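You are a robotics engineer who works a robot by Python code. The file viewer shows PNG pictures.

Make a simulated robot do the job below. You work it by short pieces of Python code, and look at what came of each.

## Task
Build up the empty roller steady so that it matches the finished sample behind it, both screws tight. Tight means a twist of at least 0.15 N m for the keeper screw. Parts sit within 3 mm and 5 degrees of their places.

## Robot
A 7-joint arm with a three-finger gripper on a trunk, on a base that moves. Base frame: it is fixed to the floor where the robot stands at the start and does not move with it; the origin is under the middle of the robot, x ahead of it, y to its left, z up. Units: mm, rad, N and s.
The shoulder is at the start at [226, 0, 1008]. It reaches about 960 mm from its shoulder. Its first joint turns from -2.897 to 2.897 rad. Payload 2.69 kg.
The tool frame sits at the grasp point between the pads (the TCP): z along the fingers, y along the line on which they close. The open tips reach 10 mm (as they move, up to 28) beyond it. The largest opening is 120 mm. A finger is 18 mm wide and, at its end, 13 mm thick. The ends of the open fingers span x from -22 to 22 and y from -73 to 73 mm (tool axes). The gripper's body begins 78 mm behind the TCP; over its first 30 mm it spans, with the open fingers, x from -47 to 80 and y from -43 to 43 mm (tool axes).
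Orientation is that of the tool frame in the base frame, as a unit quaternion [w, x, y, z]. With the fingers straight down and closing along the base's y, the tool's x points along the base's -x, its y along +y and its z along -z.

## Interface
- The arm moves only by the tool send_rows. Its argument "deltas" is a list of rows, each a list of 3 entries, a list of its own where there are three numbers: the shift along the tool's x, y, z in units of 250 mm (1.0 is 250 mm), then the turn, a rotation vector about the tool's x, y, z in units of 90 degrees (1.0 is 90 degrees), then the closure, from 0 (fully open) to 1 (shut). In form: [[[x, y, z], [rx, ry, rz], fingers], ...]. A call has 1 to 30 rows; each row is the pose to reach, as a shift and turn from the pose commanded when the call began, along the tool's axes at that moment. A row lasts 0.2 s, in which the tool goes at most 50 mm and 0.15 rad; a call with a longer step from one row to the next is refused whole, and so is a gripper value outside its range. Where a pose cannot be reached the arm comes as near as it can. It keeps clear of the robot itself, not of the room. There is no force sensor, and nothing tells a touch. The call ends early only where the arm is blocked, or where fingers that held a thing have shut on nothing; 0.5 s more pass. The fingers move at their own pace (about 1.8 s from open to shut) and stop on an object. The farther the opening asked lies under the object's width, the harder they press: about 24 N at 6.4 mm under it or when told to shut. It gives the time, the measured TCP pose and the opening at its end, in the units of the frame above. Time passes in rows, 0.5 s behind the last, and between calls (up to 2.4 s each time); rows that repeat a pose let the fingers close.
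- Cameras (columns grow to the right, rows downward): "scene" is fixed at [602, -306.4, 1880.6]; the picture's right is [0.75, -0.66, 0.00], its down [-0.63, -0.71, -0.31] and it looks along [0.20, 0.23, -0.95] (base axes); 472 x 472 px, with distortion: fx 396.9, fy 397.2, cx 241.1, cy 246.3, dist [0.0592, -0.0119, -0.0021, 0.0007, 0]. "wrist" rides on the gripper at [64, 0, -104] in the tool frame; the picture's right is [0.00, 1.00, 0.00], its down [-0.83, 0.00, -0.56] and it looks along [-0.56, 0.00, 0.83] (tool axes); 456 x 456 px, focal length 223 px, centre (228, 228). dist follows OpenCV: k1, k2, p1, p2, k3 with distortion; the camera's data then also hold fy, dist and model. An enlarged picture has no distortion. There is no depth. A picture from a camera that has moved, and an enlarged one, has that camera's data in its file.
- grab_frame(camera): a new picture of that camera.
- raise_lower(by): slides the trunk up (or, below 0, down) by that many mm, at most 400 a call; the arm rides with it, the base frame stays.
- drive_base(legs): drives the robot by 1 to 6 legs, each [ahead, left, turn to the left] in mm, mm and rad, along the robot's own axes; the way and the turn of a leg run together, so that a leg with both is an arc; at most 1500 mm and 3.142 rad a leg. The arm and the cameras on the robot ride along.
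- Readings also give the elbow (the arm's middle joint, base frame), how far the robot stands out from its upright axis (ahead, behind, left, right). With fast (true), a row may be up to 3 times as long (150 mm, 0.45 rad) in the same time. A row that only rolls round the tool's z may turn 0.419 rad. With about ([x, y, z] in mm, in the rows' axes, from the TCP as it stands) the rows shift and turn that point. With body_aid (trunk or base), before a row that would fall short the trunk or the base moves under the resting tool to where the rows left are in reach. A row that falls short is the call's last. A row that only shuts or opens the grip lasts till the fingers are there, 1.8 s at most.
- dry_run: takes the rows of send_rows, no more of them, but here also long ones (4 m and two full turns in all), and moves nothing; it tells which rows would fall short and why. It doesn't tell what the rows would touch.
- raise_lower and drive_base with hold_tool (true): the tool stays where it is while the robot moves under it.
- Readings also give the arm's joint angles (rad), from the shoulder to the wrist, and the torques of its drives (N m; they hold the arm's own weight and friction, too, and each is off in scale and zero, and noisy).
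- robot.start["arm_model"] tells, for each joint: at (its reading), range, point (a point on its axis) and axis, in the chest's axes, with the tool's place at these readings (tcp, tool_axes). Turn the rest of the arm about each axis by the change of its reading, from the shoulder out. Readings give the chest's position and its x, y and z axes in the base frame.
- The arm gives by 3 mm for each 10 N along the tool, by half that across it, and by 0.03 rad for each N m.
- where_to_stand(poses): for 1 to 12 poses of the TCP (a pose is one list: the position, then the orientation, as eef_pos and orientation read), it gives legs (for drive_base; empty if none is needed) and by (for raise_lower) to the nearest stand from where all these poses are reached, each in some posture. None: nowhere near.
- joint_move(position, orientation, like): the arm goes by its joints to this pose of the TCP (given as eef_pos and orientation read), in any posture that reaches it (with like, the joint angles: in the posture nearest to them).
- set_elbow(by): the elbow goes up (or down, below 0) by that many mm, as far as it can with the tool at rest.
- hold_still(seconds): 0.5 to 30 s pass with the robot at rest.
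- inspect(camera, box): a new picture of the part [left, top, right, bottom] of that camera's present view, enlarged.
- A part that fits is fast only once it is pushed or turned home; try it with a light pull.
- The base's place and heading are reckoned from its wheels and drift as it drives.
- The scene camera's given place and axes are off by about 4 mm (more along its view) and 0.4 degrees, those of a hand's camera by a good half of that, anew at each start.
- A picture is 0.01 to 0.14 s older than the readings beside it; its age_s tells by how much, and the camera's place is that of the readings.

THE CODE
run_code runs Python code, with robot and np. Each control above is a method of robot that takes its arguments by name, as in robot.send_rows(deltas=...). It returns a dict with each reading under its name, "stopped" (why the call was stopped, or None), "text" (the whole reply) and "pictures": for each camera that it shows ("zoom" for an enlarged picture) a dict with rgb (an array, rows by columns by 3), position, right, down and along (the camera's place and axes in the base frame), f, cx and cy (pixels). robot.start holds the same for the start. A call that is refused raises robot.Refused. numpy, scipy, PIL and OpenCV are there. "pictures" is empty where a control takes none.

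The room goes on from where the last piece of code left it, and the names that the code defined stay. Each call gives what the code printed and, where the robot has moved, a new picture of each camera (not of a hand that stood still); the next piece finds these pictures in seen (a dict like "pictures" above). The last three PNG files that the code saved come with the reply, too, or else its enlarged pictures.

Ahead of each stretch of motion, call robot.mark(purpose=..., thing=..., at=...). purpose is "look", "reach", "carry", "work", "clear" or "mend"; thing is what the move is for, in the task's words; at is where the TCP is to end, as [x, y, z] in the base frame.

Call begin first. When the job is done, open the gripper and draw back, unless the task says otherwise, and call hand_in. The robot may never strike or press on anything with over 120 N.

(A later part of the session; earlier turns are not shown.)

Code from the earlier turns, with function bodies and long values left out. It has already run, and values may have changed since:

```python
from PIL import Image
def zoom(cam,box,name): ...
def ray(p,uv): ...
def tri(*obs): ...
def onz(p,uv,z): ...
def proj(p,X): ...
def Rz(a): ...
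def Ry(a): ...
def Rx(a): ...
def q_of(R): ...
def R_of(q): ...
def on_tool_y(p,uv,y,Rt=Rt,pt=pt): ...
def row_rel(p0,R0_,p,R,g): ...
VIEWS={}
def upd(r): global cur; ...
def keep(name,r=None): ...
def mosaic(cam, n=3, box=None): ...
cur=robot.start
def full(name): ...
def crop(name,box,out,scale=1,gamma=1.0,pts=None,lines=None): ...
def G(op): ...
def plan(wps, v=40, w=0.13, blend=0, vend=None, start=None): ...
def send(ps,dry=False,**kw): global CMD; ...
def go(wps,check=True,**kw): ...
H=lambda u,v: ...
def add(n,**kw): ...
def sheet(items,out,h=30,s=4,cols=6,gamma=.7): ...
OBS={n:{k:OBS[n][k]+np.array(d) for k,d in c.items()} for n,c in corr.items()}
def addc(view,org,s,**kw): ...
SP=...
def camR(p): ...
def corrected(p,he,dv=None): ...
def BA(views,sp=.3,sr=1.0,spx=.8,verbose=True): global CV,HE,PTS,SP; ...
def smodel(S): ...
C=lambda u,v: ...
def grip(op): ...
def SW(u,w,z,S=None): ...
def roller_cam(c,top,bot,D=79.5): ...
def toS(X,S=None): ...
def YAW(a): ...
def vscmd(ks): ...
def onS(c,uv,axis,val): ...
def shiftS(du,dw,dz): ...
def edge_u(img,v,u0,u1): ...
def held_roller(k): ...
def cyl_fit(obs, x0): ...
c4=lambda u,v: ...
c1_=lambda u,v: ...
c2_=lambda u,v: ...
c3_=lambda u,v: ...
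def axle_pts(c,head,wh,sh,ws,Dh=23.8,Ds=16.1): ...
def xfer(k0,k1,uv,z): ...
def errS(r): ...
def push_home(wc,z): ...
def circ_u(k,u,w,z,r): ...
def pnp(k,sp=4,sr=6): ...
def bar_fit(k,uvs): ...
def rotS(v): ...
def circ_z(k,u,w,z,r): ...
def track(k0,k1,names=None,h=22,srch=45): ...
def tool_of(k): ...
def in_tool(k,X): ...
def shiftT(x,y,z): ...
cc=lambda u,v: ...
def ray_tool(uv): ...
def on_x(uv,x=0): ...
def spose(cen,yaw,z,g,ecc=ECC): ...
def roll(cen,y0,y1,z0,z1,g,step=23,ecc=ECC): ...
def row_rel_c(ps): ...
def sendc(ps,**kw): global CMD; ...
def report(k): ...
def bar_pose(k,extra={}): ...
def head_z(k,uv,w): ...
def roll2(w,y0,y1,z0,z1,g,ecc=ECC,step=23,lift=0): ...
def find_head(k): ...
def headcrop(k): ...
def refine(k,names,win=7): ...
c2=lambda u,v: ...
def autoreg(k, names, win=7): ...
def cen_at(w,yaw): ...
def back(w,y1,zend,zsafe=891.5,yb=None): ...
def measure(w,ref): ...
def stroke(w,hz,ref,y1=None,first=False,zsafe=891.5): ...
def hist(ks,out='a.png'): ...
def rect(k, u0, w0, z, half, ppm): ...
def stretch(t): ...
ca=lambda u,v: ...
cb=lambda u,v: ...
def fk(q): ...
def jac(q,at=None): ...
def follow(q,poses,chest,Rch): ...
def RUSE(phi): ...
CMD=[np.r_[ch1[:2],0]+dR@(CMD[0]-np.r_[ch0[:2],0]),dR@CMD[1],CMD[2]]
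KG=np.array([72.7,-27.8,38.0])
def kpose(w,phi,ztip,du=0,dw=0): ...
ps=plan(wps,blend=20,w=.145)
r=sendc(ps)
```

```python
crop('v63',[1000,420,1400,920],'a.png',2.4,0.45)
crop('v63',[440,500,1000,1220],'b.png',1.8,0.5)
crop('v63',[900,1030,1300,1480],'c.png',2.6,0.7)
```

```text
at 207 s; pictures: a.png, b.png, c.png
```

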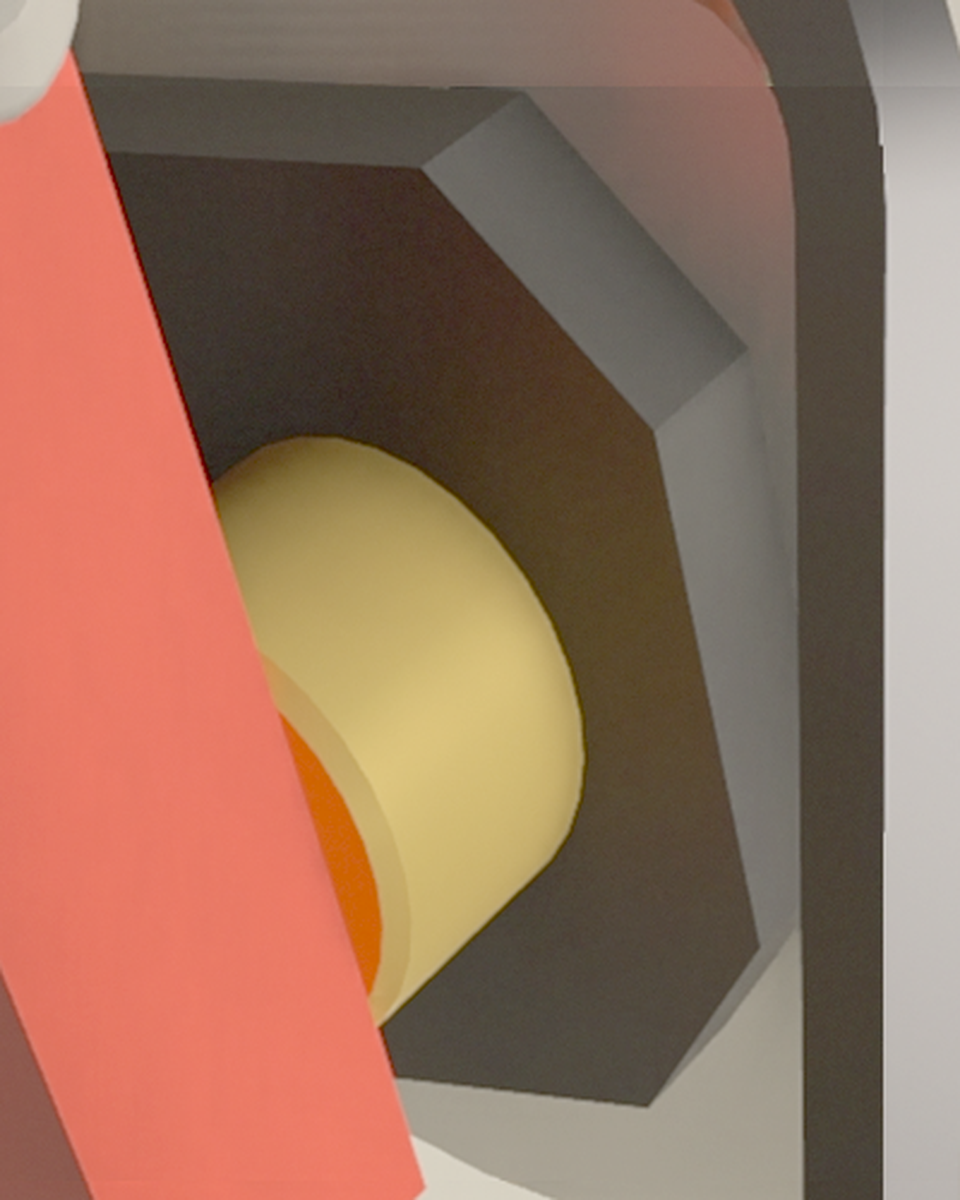

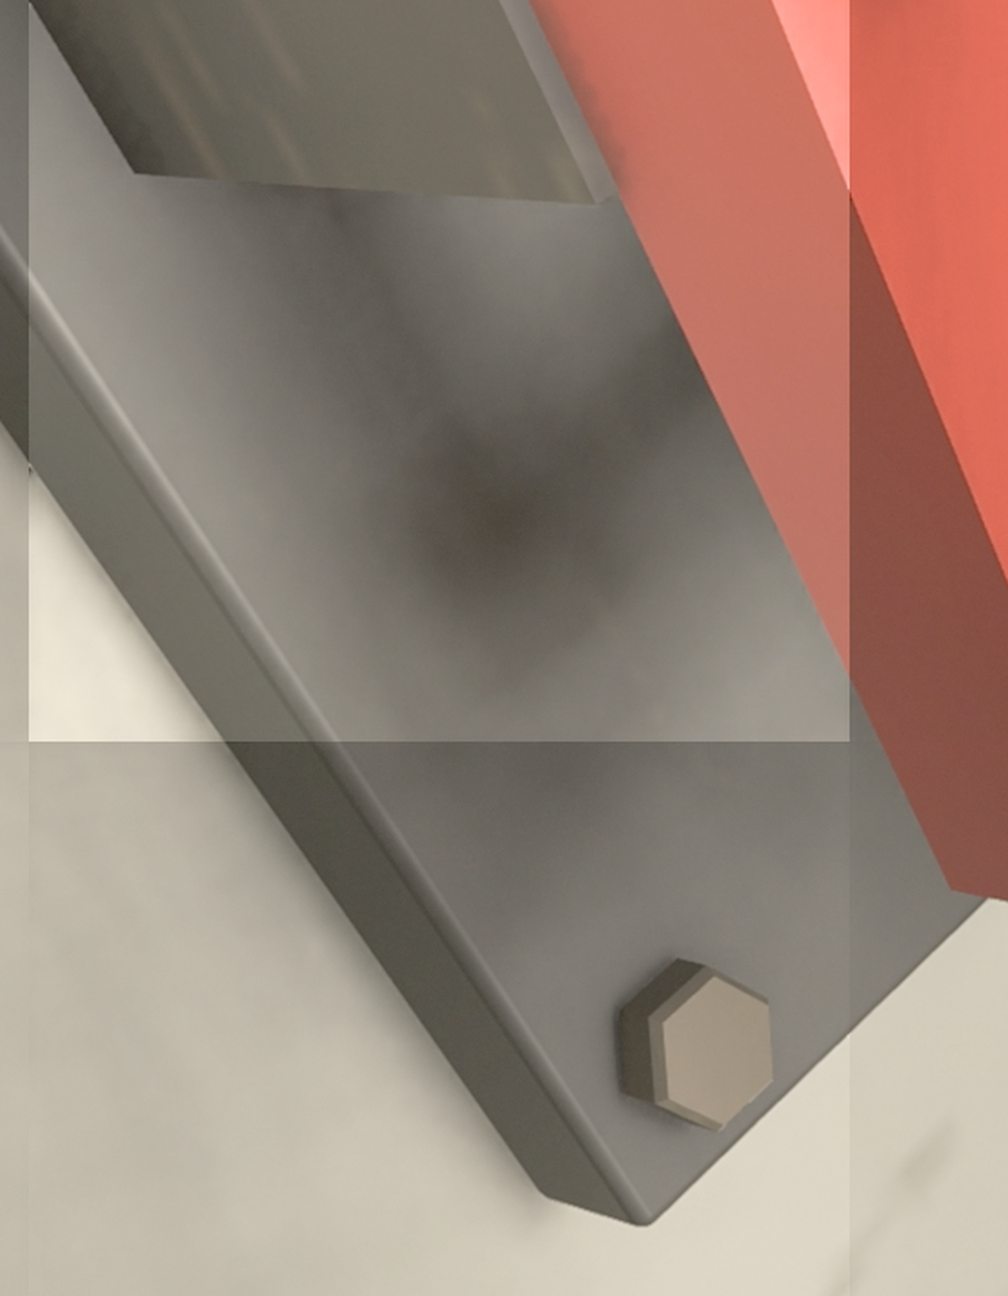

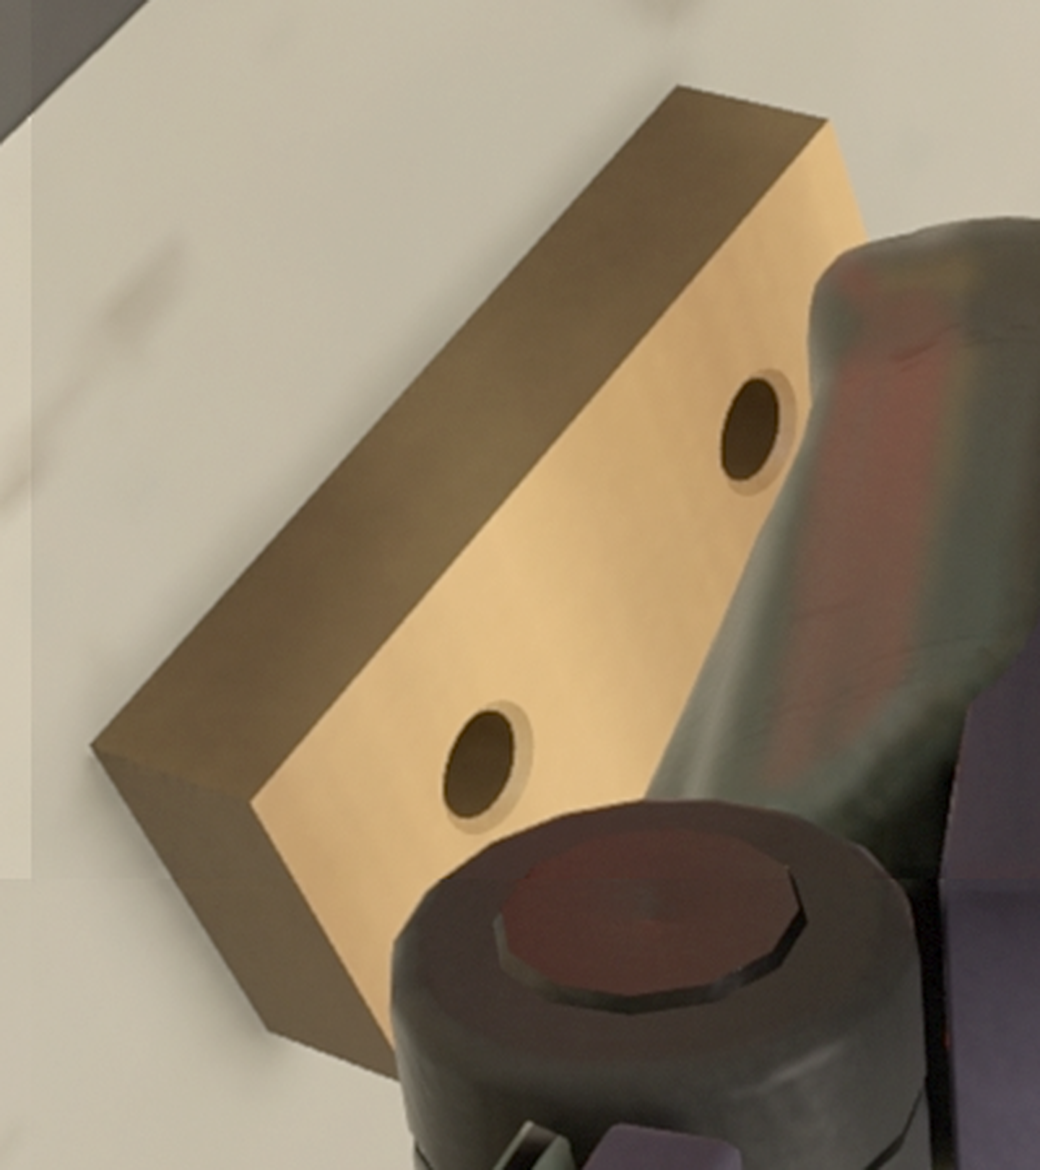

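```python
k='v63'
addc(k,(1000,420),2.4,R1is=(421,167),R2is=(521,92),R1it=(653,430),R2it=(748,349),R1ot=(760,946),R1os=(648,1107))
addc(k,(440,500),1.8,blkNRb=(134,173),blkNRt=(596,205),boltNR=(718,1049))
addc(k,(900,1030),2.6,sbNL=(251,802),sbFL=(829,120))
addc(k,(820,220),2,head2=(327,321))
add('kbFR2',v63=(130,546.5))
pnp(k);report(k)
p_,R_=tool_of(k)
print('tip',toS(p_+R_@KG),'bend',toS(p_+R_@np.array([72.6,0,21.8])))
print('cam',toS(CV[k]['position']))
im=rect(k,0,-18.95,862.4,9,50)
Image.fromarray(stretch(im)).save('a.png')
sheet([(n,k) for n in OBS if k in OBS[n]],'b.png')
```

```text
v63 pnp rms 0.75 dv [-2.14  0.3  -0.98  3.05  0.06  2.46] worst [('boltNR', array([-1.3,  1.6])), ('head2', array([0.1, 1.6])), ('sbNL', array([-0.8, -1.1]))]
   cam vs cmd [  68.37    0.63 -103.72] [ -1.59 999.99  -3.54] [-558.46    2.05  829.53]
v63 tool [-40.57 -80.76 910.8 ] cmd [-42.04 -83.3  910.28] axis [ 820.23 -283.33 -496.93]
tip [  1.33 -18.29 867.86] bend [  1.05 -18.33 900.04]
cam [-104.41   10.49  962.68]
at 207 s; pictures: a.png, b.png
```

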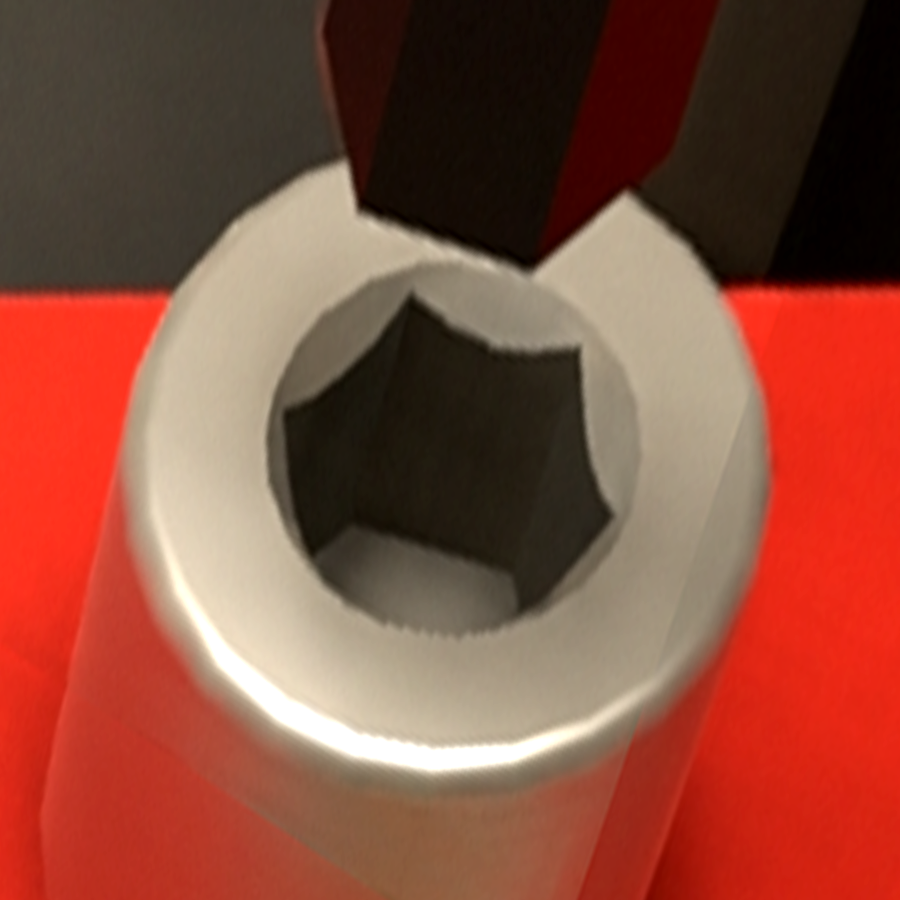

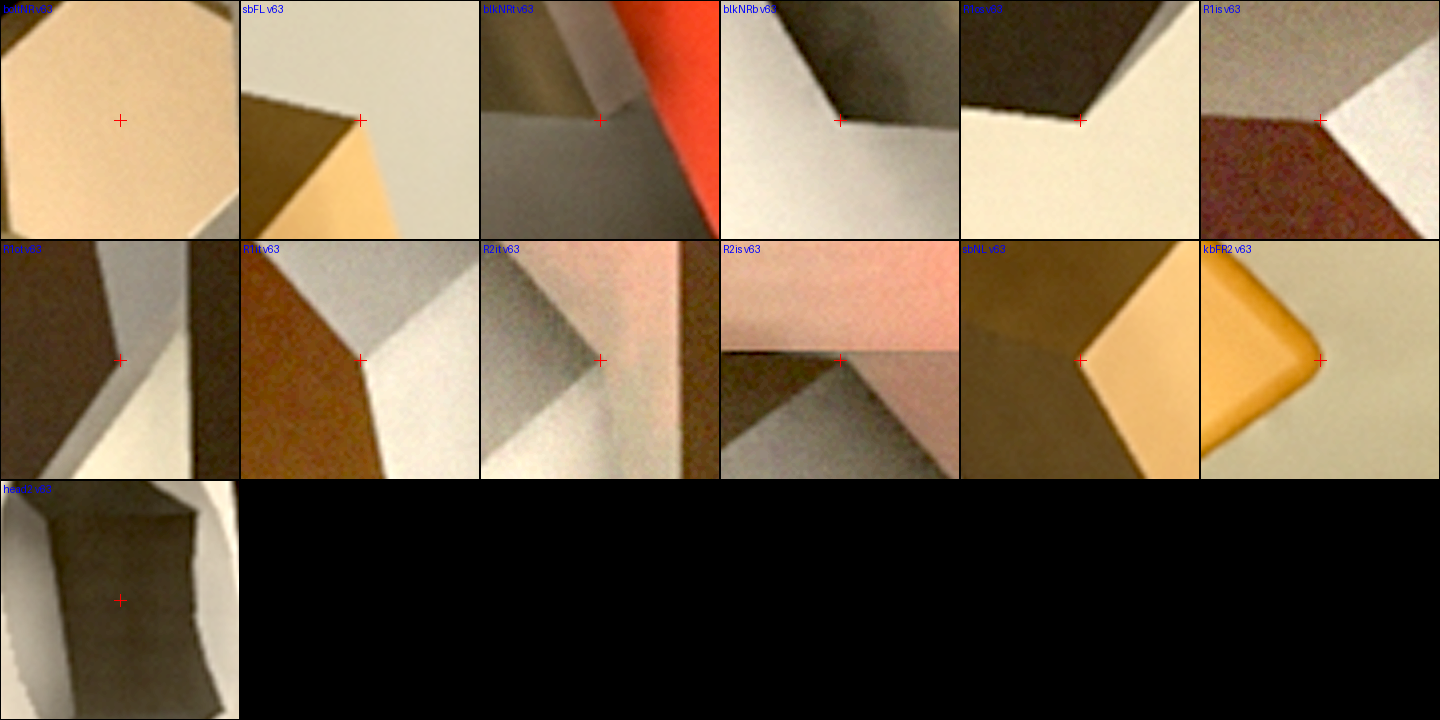

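```python
tipuv=np.array([[422,187],[381,234],[391,338],[444,391]])/2+[820,220]
for z in [866.9,867.4,867.86,868.4]:
    P=np.array([toS(onz(CV[k] if False else k,uv,z)) if False else None for uv in tipuv]) if False else None
    c=CV[k];P=[]
    for uv in tipuv:
        d=np.array(c['along'])+np.array(c['right'])*(uv[0]-c['cx'])/c['f']+np.array(c['down'])*(uv[1]-c['cy'])/c['f']
        P.append(toS(c['position']+d*(z-c['position'][2])/d[2]))
    P=np.array(P)
    print(z,'centre',(P[0]+P[3])/2,'AC',np.linalg.norm(P[0]-P[3]),'ang',np.degrees(np.arctan2(*(P[3]-P[0])[[1,0]])),np.degrees(np.arctan2(*(P[2]-P[1])[[1,0]])),'sides',np.linalg.norm(np.diff(P,axis=0),axis=1))
# socket corners from the rectified image
sc=np.array([[285,411],[412,291],[580,346],[613,516]],float)
S_=np.stack([0-(sc[:,1]/50-9),-18.95-(sc[:,0]/50-9)],1);print(S_,(S_[0]+S_[3])/2,np.linalg.norm(S_[0]-S_[3]),np.degrees(np.arctan2(*(S_[3]-S_[0])[[1,0]])),np.degrees(np.arctan2(*(S_[2]-S_[1])[[1,0]])))
print('tool x in S',Rz(-SP['yaw'])@R_[:,0], np.degrees(np.arctan2(*(Rz(-SP['yaw'])@-R_[:,0])[[1,0]])))
```

```text
866.9 centre [  2.07 -18.5  866.9 ] AC 7.006227407586445 ang -109.45289601943097 -111.48566520487348 sides [3.36 3.51 3.47]
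867.4 centre [  1.51 -18.34 867.4 ] AC 6.969651020816543 ang -109.45289601943094 -111.48566520487462 sides [3.35 3.49 3.45]
867.86 centre [  1.   -18.21 867.86] AC 6.936000744988211 ang -109.45289601943051 -111.48566520487466 sides [3.33 3.48 3.43]
868.4 centre [  0.4  -18.04 868.4 ] AC 6.896498247276814 ang -109.45289601943166 -111.48566520487608 sides [3.31 3.46 3.41]
[[  0.78 -15.65]
 [  3.18 -18.19]
 [  2.08 -21.55]
 [ -1.32 -22.21]] [ -0.27 -18.93] 6.887931474688176 -107.75100965373827 -108.12746100834423
tool x in S [0.33 0.95 0.  ] -109.08796737367288
at 207 s; pictures: none, as the robot has not moved
```

```python
def kstate(k0,k1,srch=60):
    full(k1);track(k0,k1,[n for n in OBS if k0 in OBS[n] and n not in('head1','head2')],h=16,srch=srch);pnp(k1)
    p_,R_=tool_of(k1);RS_=Rz(-SP['yaw'])@R_
    print('tip',toS(p_+R_@KG),'bend',toS(p_+R_@np.array([72.6,0,21.8])),'phi',np.degrees(np.arctan2(-RS_[1,0],-RS_[0,0]))%360)
KP=dict(w=-18.95,phi=252.2,ztip=863.2,du=-1.25,dw=-0.65)
e=kpose(**KP)
robot.mark(purpose='carry',thing='hex key',at=[float(x) for x in e[0]])
r=go([e],v=3)
kstate('v63','v64')
crop('v64',[820,220,1460,620],'a.png',2,0.6)
```

```text
t 207.9 stopped None pos [780.9, -238.0, 904.1] ypr [-113.44    0.11   60.26] open 5.9
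  q [-0.574, 1.037, 1.197, 2.149, 2.697, 1.435, -2.354] tau [0.51, 16.1, -7.83, 3.54, 1.1, -1.04, 0.16] elbow [503.2, 143.4, 835.6] base [-5.0, 4.4, -0.014] chest [120.1, -1.1, 1007.9]
  err pos [-0.02  1.28 -1.88] rot(mrad, base) [-0.05 -4.88 -5.41] rows 3
lost blkNRt 0.86896867
lost R1ot 0.8871428
lost R2it 0.7274291
v64 pnp rms 2.59 dv [-1.34 -0.72 -0.74  2.61  1.44  2.87] worst [('boltNR', array([  1.8, -10.7])), ('sbFL', array([-0. ,  1.3])), ('sbNL', array([-1.2, -0.6]))]
   cam vs cmd [  67.99   -0.63 -104.52] [ -1.8  999.98  -5.91] [-557.31    3.9   830.3 ]
tip [ -1.09 -18.73 863.15] bend [ -1.44 -18.79 895.32] phi 252.17530368522202
at 208 s; pictures: scene, wrist, a.png
```

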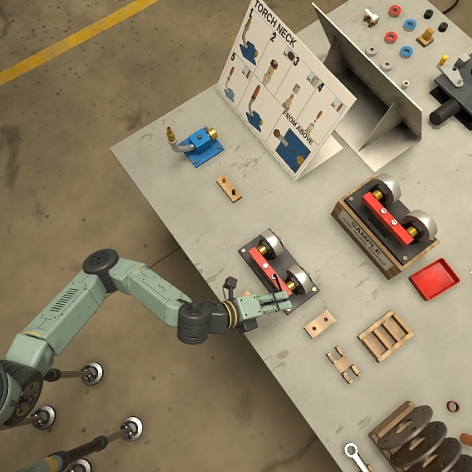

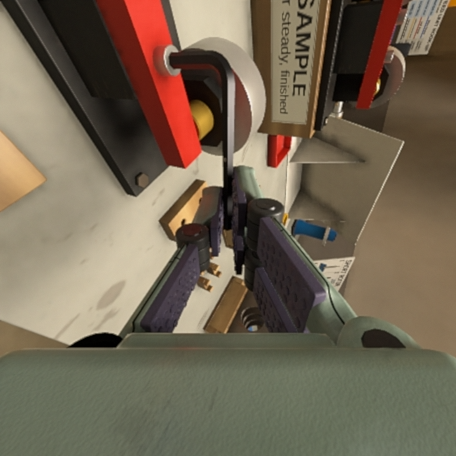

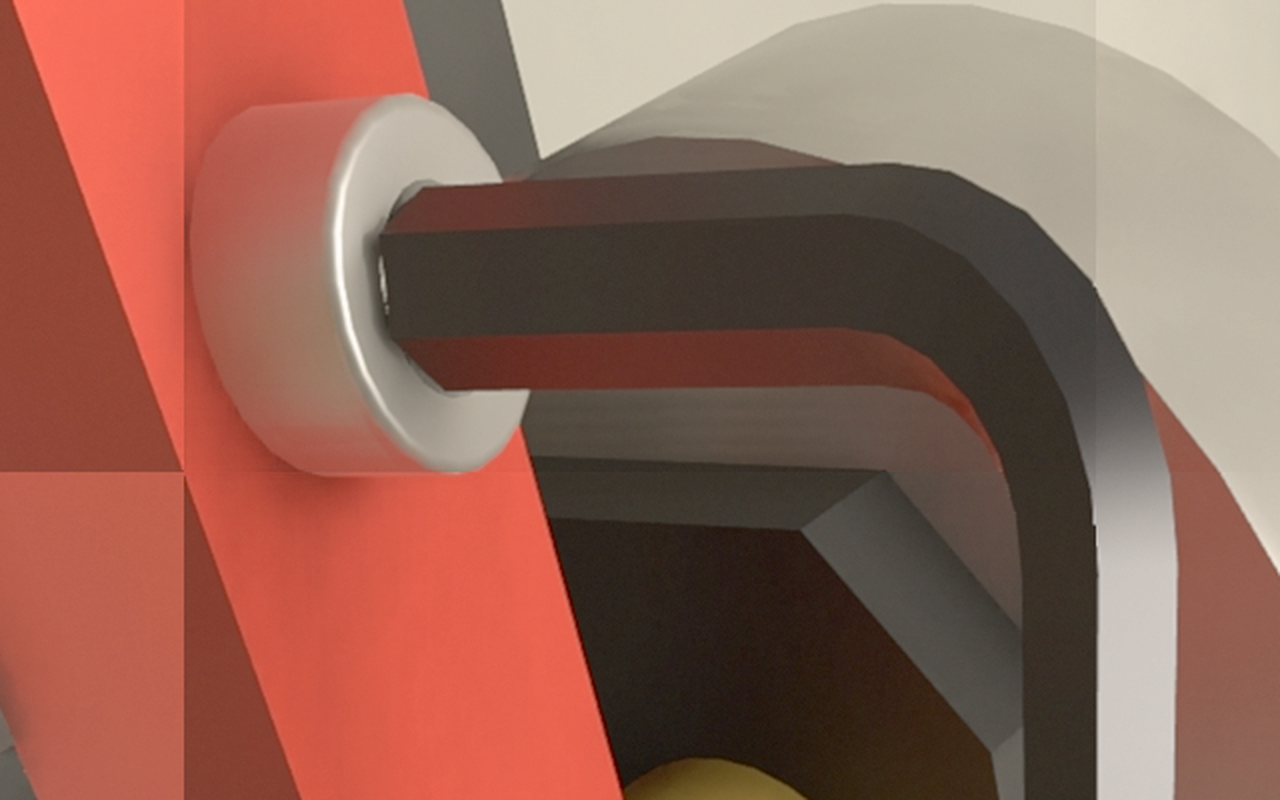

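```python
OBS['boltNR'].pop('v64')
addc('v64',(820,220),2,R1is=(800,530),R2is=(885,470))
pnp('v64');p_,R_=tool_of('v64');print(toS(p_+R_@KG))
KP.update(du=-0.2,dw=-0.9,ztip=862.9)
e=kpose(**KP)
robot.mark(purpose='carry',thing='hex key',at=[float(x) for x in e[0]])
r=send([e])
kstate('v64','v65')
crop('v65',[820,220,1460,620],'a.png',2,0.6)
Image.fromarray(stretch(rect('v65',0,-18.95,862.4,9,50))).save('b.png')
```

```text
v64 pnp rms 0.54 dv [-1.2  -0.9  -0.76  1.57  0.79  1.99] worst [('sbNL', array([-0.9, -1.3])), ('blkNRb', array([0.6, 0.5])), ('sbFL', array([0.5, 0.6]))]
   cam vs cmd [  68.15   -0.5  -104.44] [ -1.43 999.99  -4.89] [-558.18    3.26  829.72]
[ -1.04 -18.74 863.1 ]
t 208.4 stopped None pos [781.8, -238.0, 903.5] ypr [-113.44    0.11   60.26] open 5.9
  q [-0.574, 1.035, 1.199, 2.143, 2.698, 1.431, -2.351] tau [-0.12, 15.94, -7.63, 3.5, 1.13, -1.11, 0.2] elbow [503.2, 143.4, 835.6] base [-5.0, 4.4, -0.014] chest [120.2, -1.1, 1007.9]
  err pos [-0.14  1.62 -2.18] rot(mrad, base) [-0.05 -4.88 -5.41] rows 1
v65 pnp rms 0.9 dv [-2.83 -0.88 -0.18  5.54  1.75  1.91] worst [('R1it', array([2.2, 1.6])), ('sbNL', array([-0.7, -1.2])), ('R2is', array([-0.9, -0.6]))]
   cam vs cmd [  68.28   -1.05 -104.33] [ -2.06 999.99  -4.45] [-556.55    2.55  830.81]
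tip [ -0.08 -18.51 862.23] bend [ -0.4 -18.6 894.4] phi 252.21306155748022
at 208 s; pictures: scene, wrist, a.png, b.png
```

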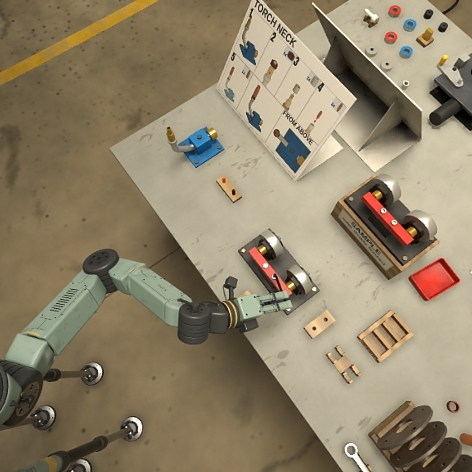

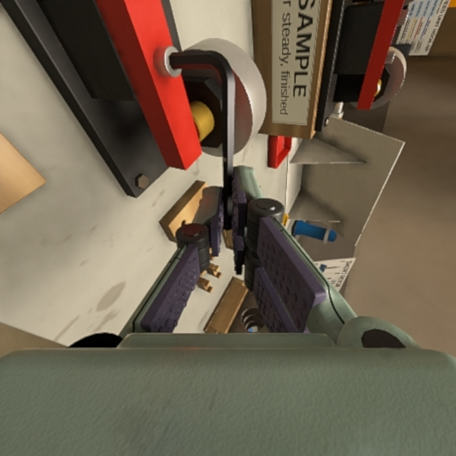

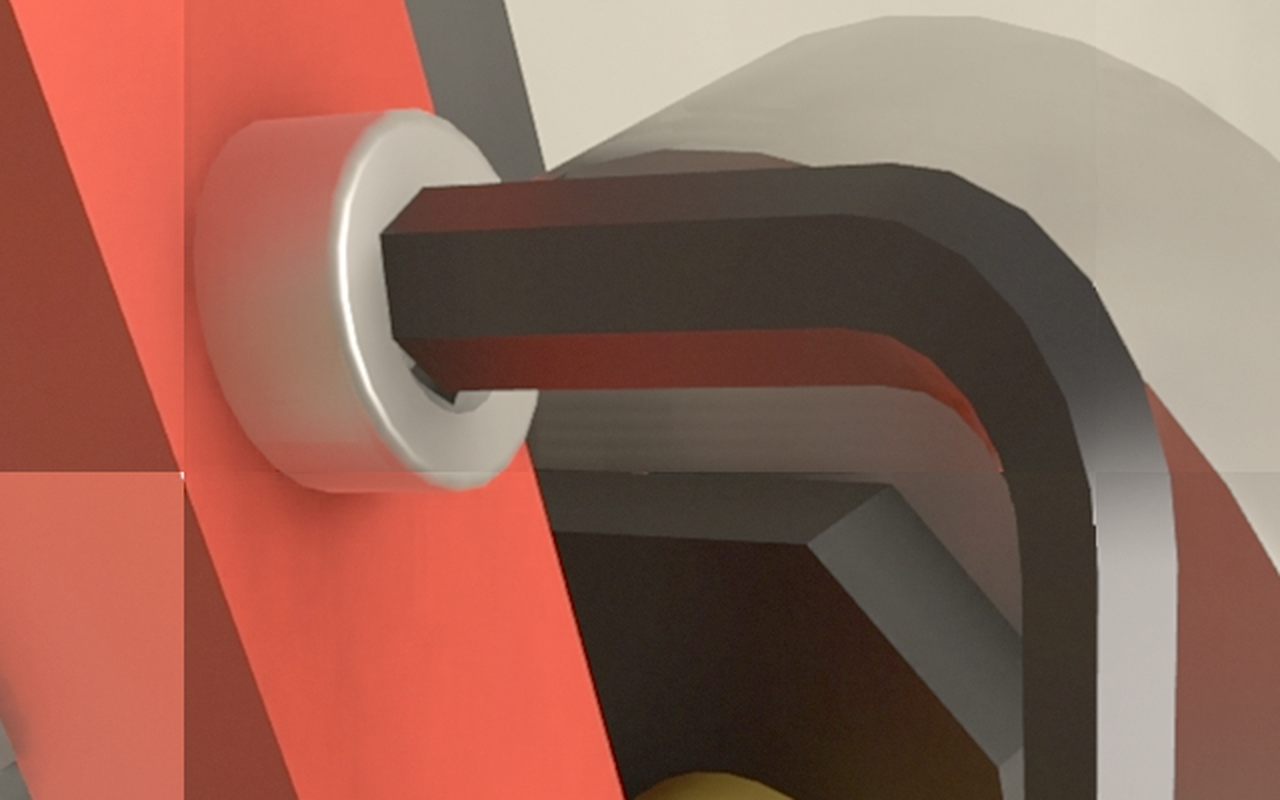

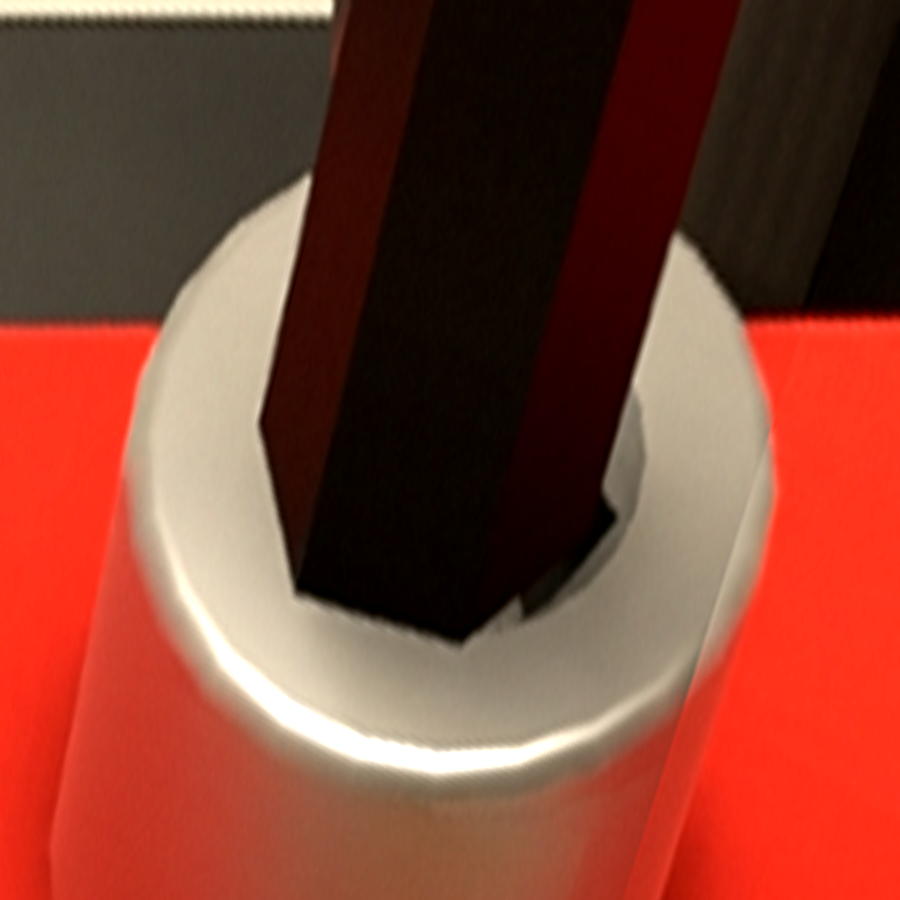

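```python
KP.update(du=0.5,dw=-1.7,ztip=862.6)
e=kpose(**KP)
robot.mark(purpose='carry',thing='hex key',at=[float(x) for x in e[0]])
r=send([e])
kstate('v64','v66')
crop('v66',[820,220,1460,620],'a.png',2,0.6)
Image.fromarray(stretch(rect('v66',0,-18.95,862.4,9,50))).save('b.png')
```

```text
t 208.9 stopped None pos [782.8, -238.3, 904.0] ypr [-113.44    0.11   60.26] open 5.9
  q [-0.572, 1.037, 1.199, 2.142, 2.698, 1.431, -2.353] tau [0.34, 16.81, -7.97, 3.27, 1.09, -1.13, 0.2] elbow [506.9, 140.0, 837.6] base [-5.0, 4.4, -0.014] chest [120.1, -1.1, 1007.9]
  err pos [ 0.23  2.19 -1.38] rot(mrad, base) [-0.05 -4.88 -5.41] rows 1
v66 pnp rms 0.78 dv [-1.69 -0.06  0.56  4.01  0.4   2.08] worst [('R1it', array([1.8, 1.1])), ('sbNL', array([-0.6, -1.3])), ('sbFL', array([0.4, 0.9]))]
   cam vs cmd [  68.65   -1.14 -104.09] [ -2.08 999.99  -3.95] [-557.08    2.12  830.46]
tip [  0.82 -19.09 861.68] bend [  0.52 -19.17 893.85] phi 252.18087697019936
at 209 s; pictures: scene, wrist, a.png, b.png
```

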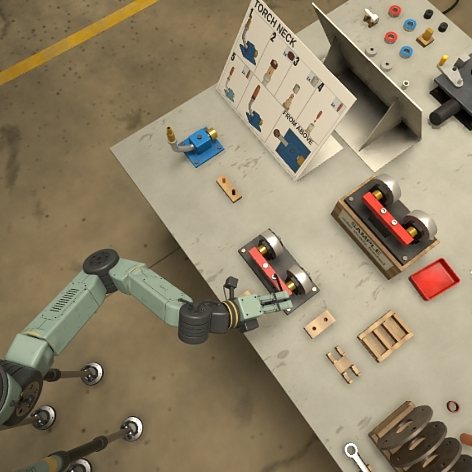

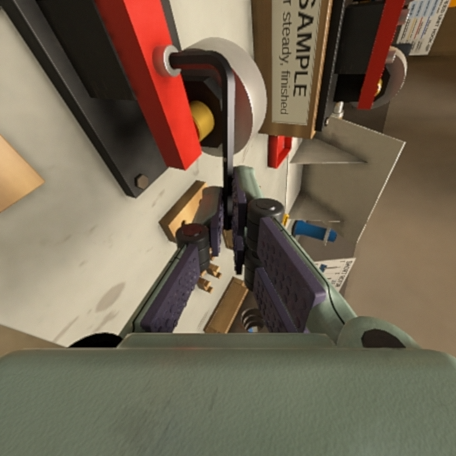

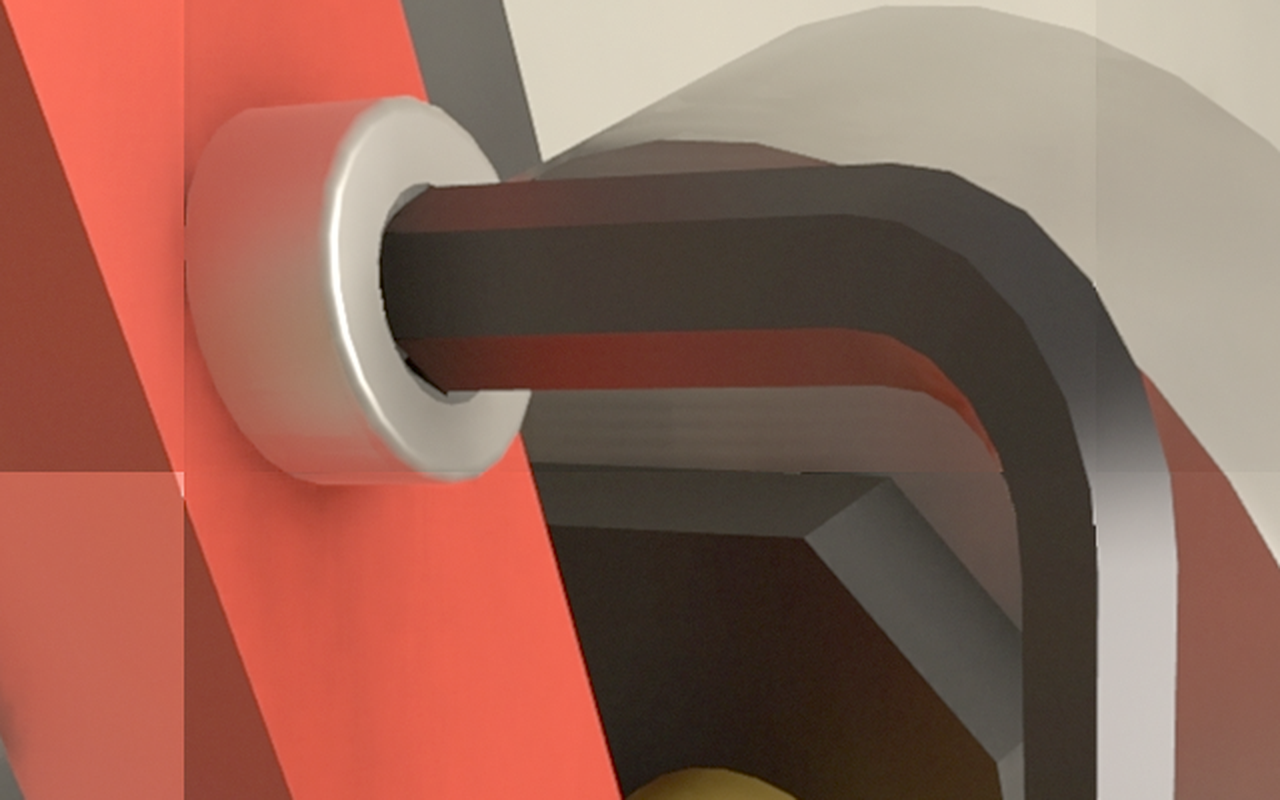

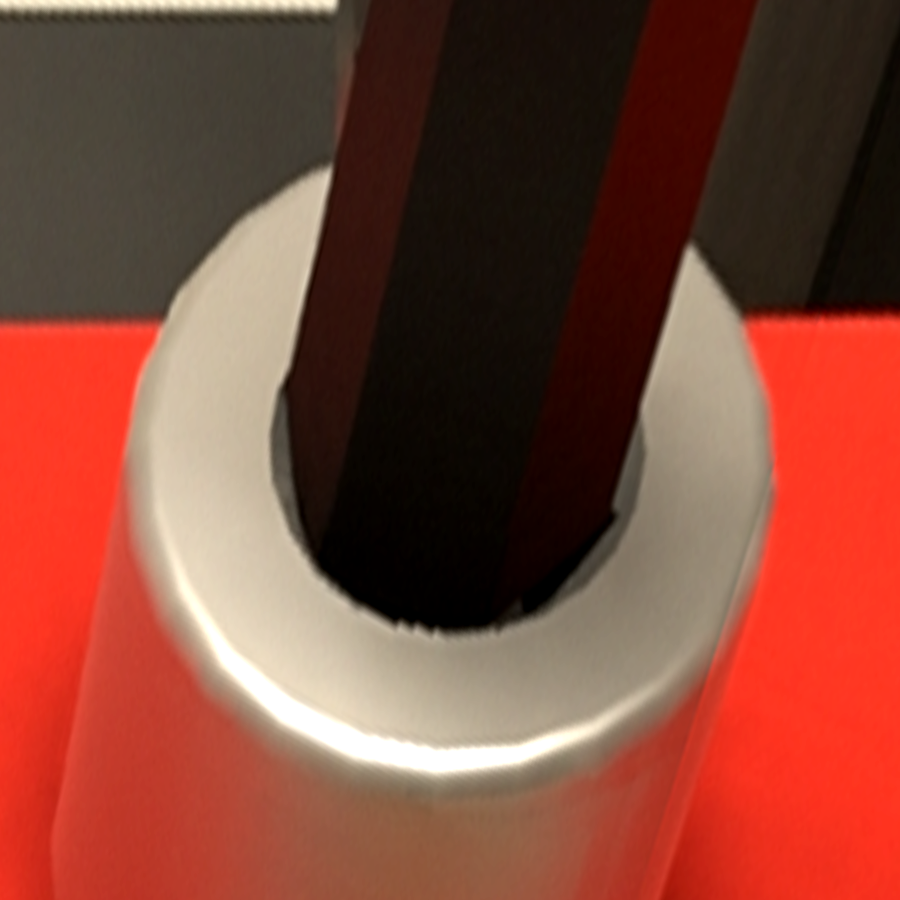

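```python
KP.update(du=0.2,dw=-1.7,ztip=858.5)
e=kpose(**KP)
robot.mark(purpose='work',thing='hex key into the right keeper screw',at=[float(x) for x in e[0]])
r=go([e],v=1.8)
kstate('v66','v67')
crop('v67',[820,220,1460,620],'a.png',2,0.6)
Image.fromarray(stretch(rect('v67',0,-18.95,862.4,9,50))).save('b.png')
```

```text
t 209.9 stopped None pos [782.4, -238.8, 900.0] ypr [-113.28    0.2    60.2 ] open 5.9
  q [-0.574, 1.03, 1.204, 2.142, 2.707, 1.428, -2.351] tau [-0.04, 15.94, -7.86, 3.72, 0.87, -1.3, 0.24] elbow [504.7, 139.2, 833.5] base [-5.0, 4.4, -0.014] chest [120.1, -1.1, 1007.9]
  err pos [ 0.13  1.66 -1.28] rot(mrad, base) [ 1.8  -4.54 -2.58] rows 4
lost R1it 0.8593962
v67 pnp rms 1.06 dv [-1.06  0.45 -0.08  3.94  0.78  0.81] worst [('R1os', array([ 3.1, -0.7])), ('sbNL', array([-1. , -1.6])), ('sbFL', array([0.1, 0.7]))]
   cam vs cmd [  68.37    0.25 -104.38] [ -1.54 999.99  -3.46] [-555.92    2.02  831.23]
tip [  0.86 -19.29 858.87] bend [  0.57 -19.39 891.05] phi 252.26548986831028
at 210 s; pictures: scene, wrist, a.png, b.png
```

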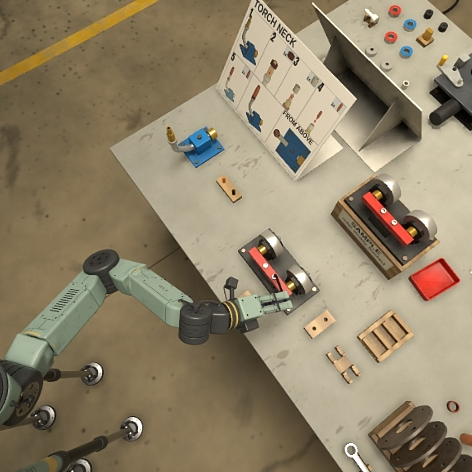

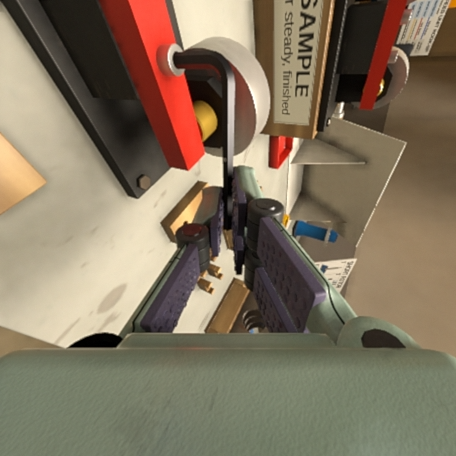

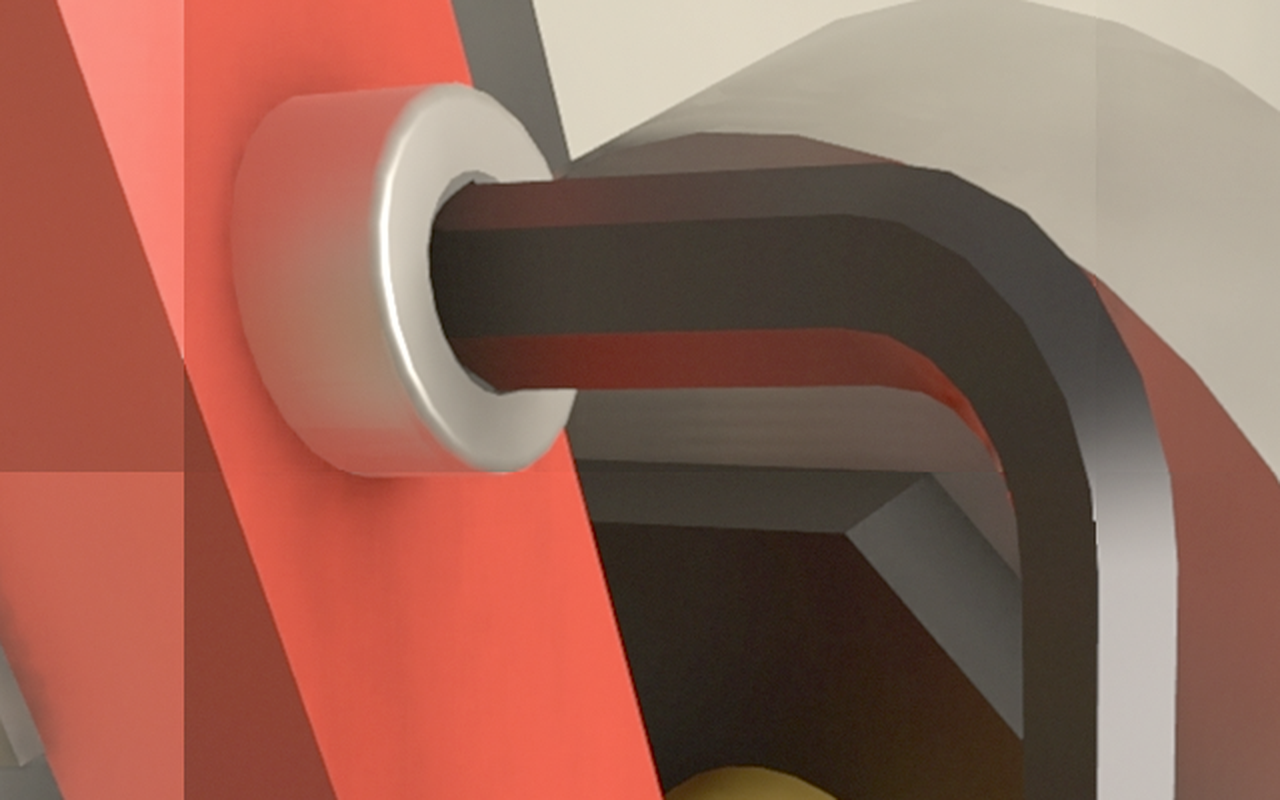

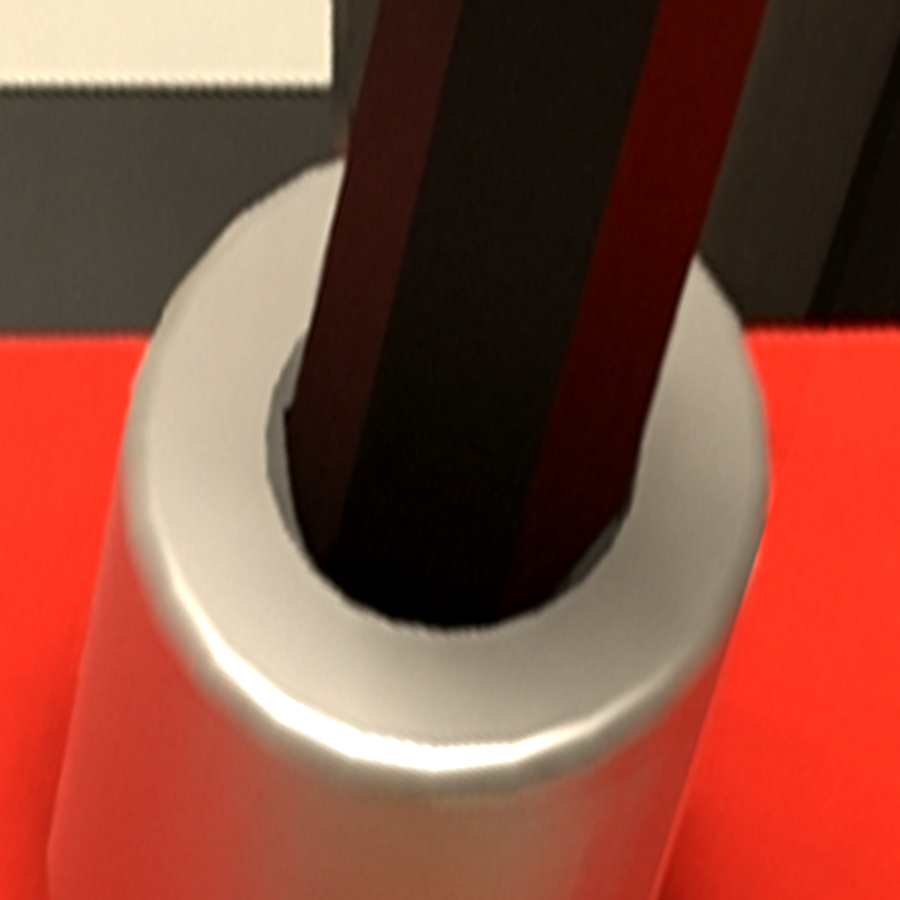

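```python
def kturn(phi1,step=3.0,**kw):
    k0=dict(KP);KP.update(phi=phi1,**kw)
    n=max(1,int(np.ceil(abs(phi1-k0['phi'])/step)))
    return [kpose(**{a:k0[a]+(KP[a]-k0[a])*(i+1)/n for a in KP}) for i in range(n)]
J=jac(np.array(cur['joint angles']),KG);print('per Nm about z',J[5],'\nper N x',J[0]/1000,'\nper N y',J[1]/1000,'\nper N z',J[2]/1000)
pp=kturn(237.2,ztip=857.7,du=0.0,dw=-1.5)
robot.mark(purpose='work',thing='right keeper screw',at=[float(x) for x in pp[-1][0]])
r=send(pp)
full('v68')
Image.fromarray(VIEWS['v68']['rgb']).resize((1368,1140),Image.LANCZOS).save('b.png')
crop('v68',[820,220,1460,620],'a.png',2,0.6)
```

```text
per Nm about z [-1.    0.   -0.51 -0.8   0.54  0.61 -0.5 ] 
per N x [-0.17  0.13 -0.16 -0.27  0.14 -0.07  0.04] 
per N y [-0.61  0.08 -0.21 -0.26  0.15  0.24  0.01] 
per N z [-0.    0.42 -0.41  0.25  0.19 -0.13  0.06]
t 211.2 stopped None pos [769.0, -226.4, 899.7] ypr [-128.06    0.1    60.42] open 6.3
  q [-0.731, 1.014, 1.206, 2.162, 2.428, 1.222, -2.077] tau [-0.5, 15.47, -6.96, 4.11, 0.38, -0.24, 0.28] elbow [476.3, 179.8, 830.2] base [-4.9, 4.3, -0.014] chest [120.2, -1.2, 1007.8]
  err pos [ 0.71 -0.1  -0.78] rot(mrad, base) [-3.2  -6.88  1.25] rows 5
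at 211 s; pictures: scene, wrist, b.png, a.png
```

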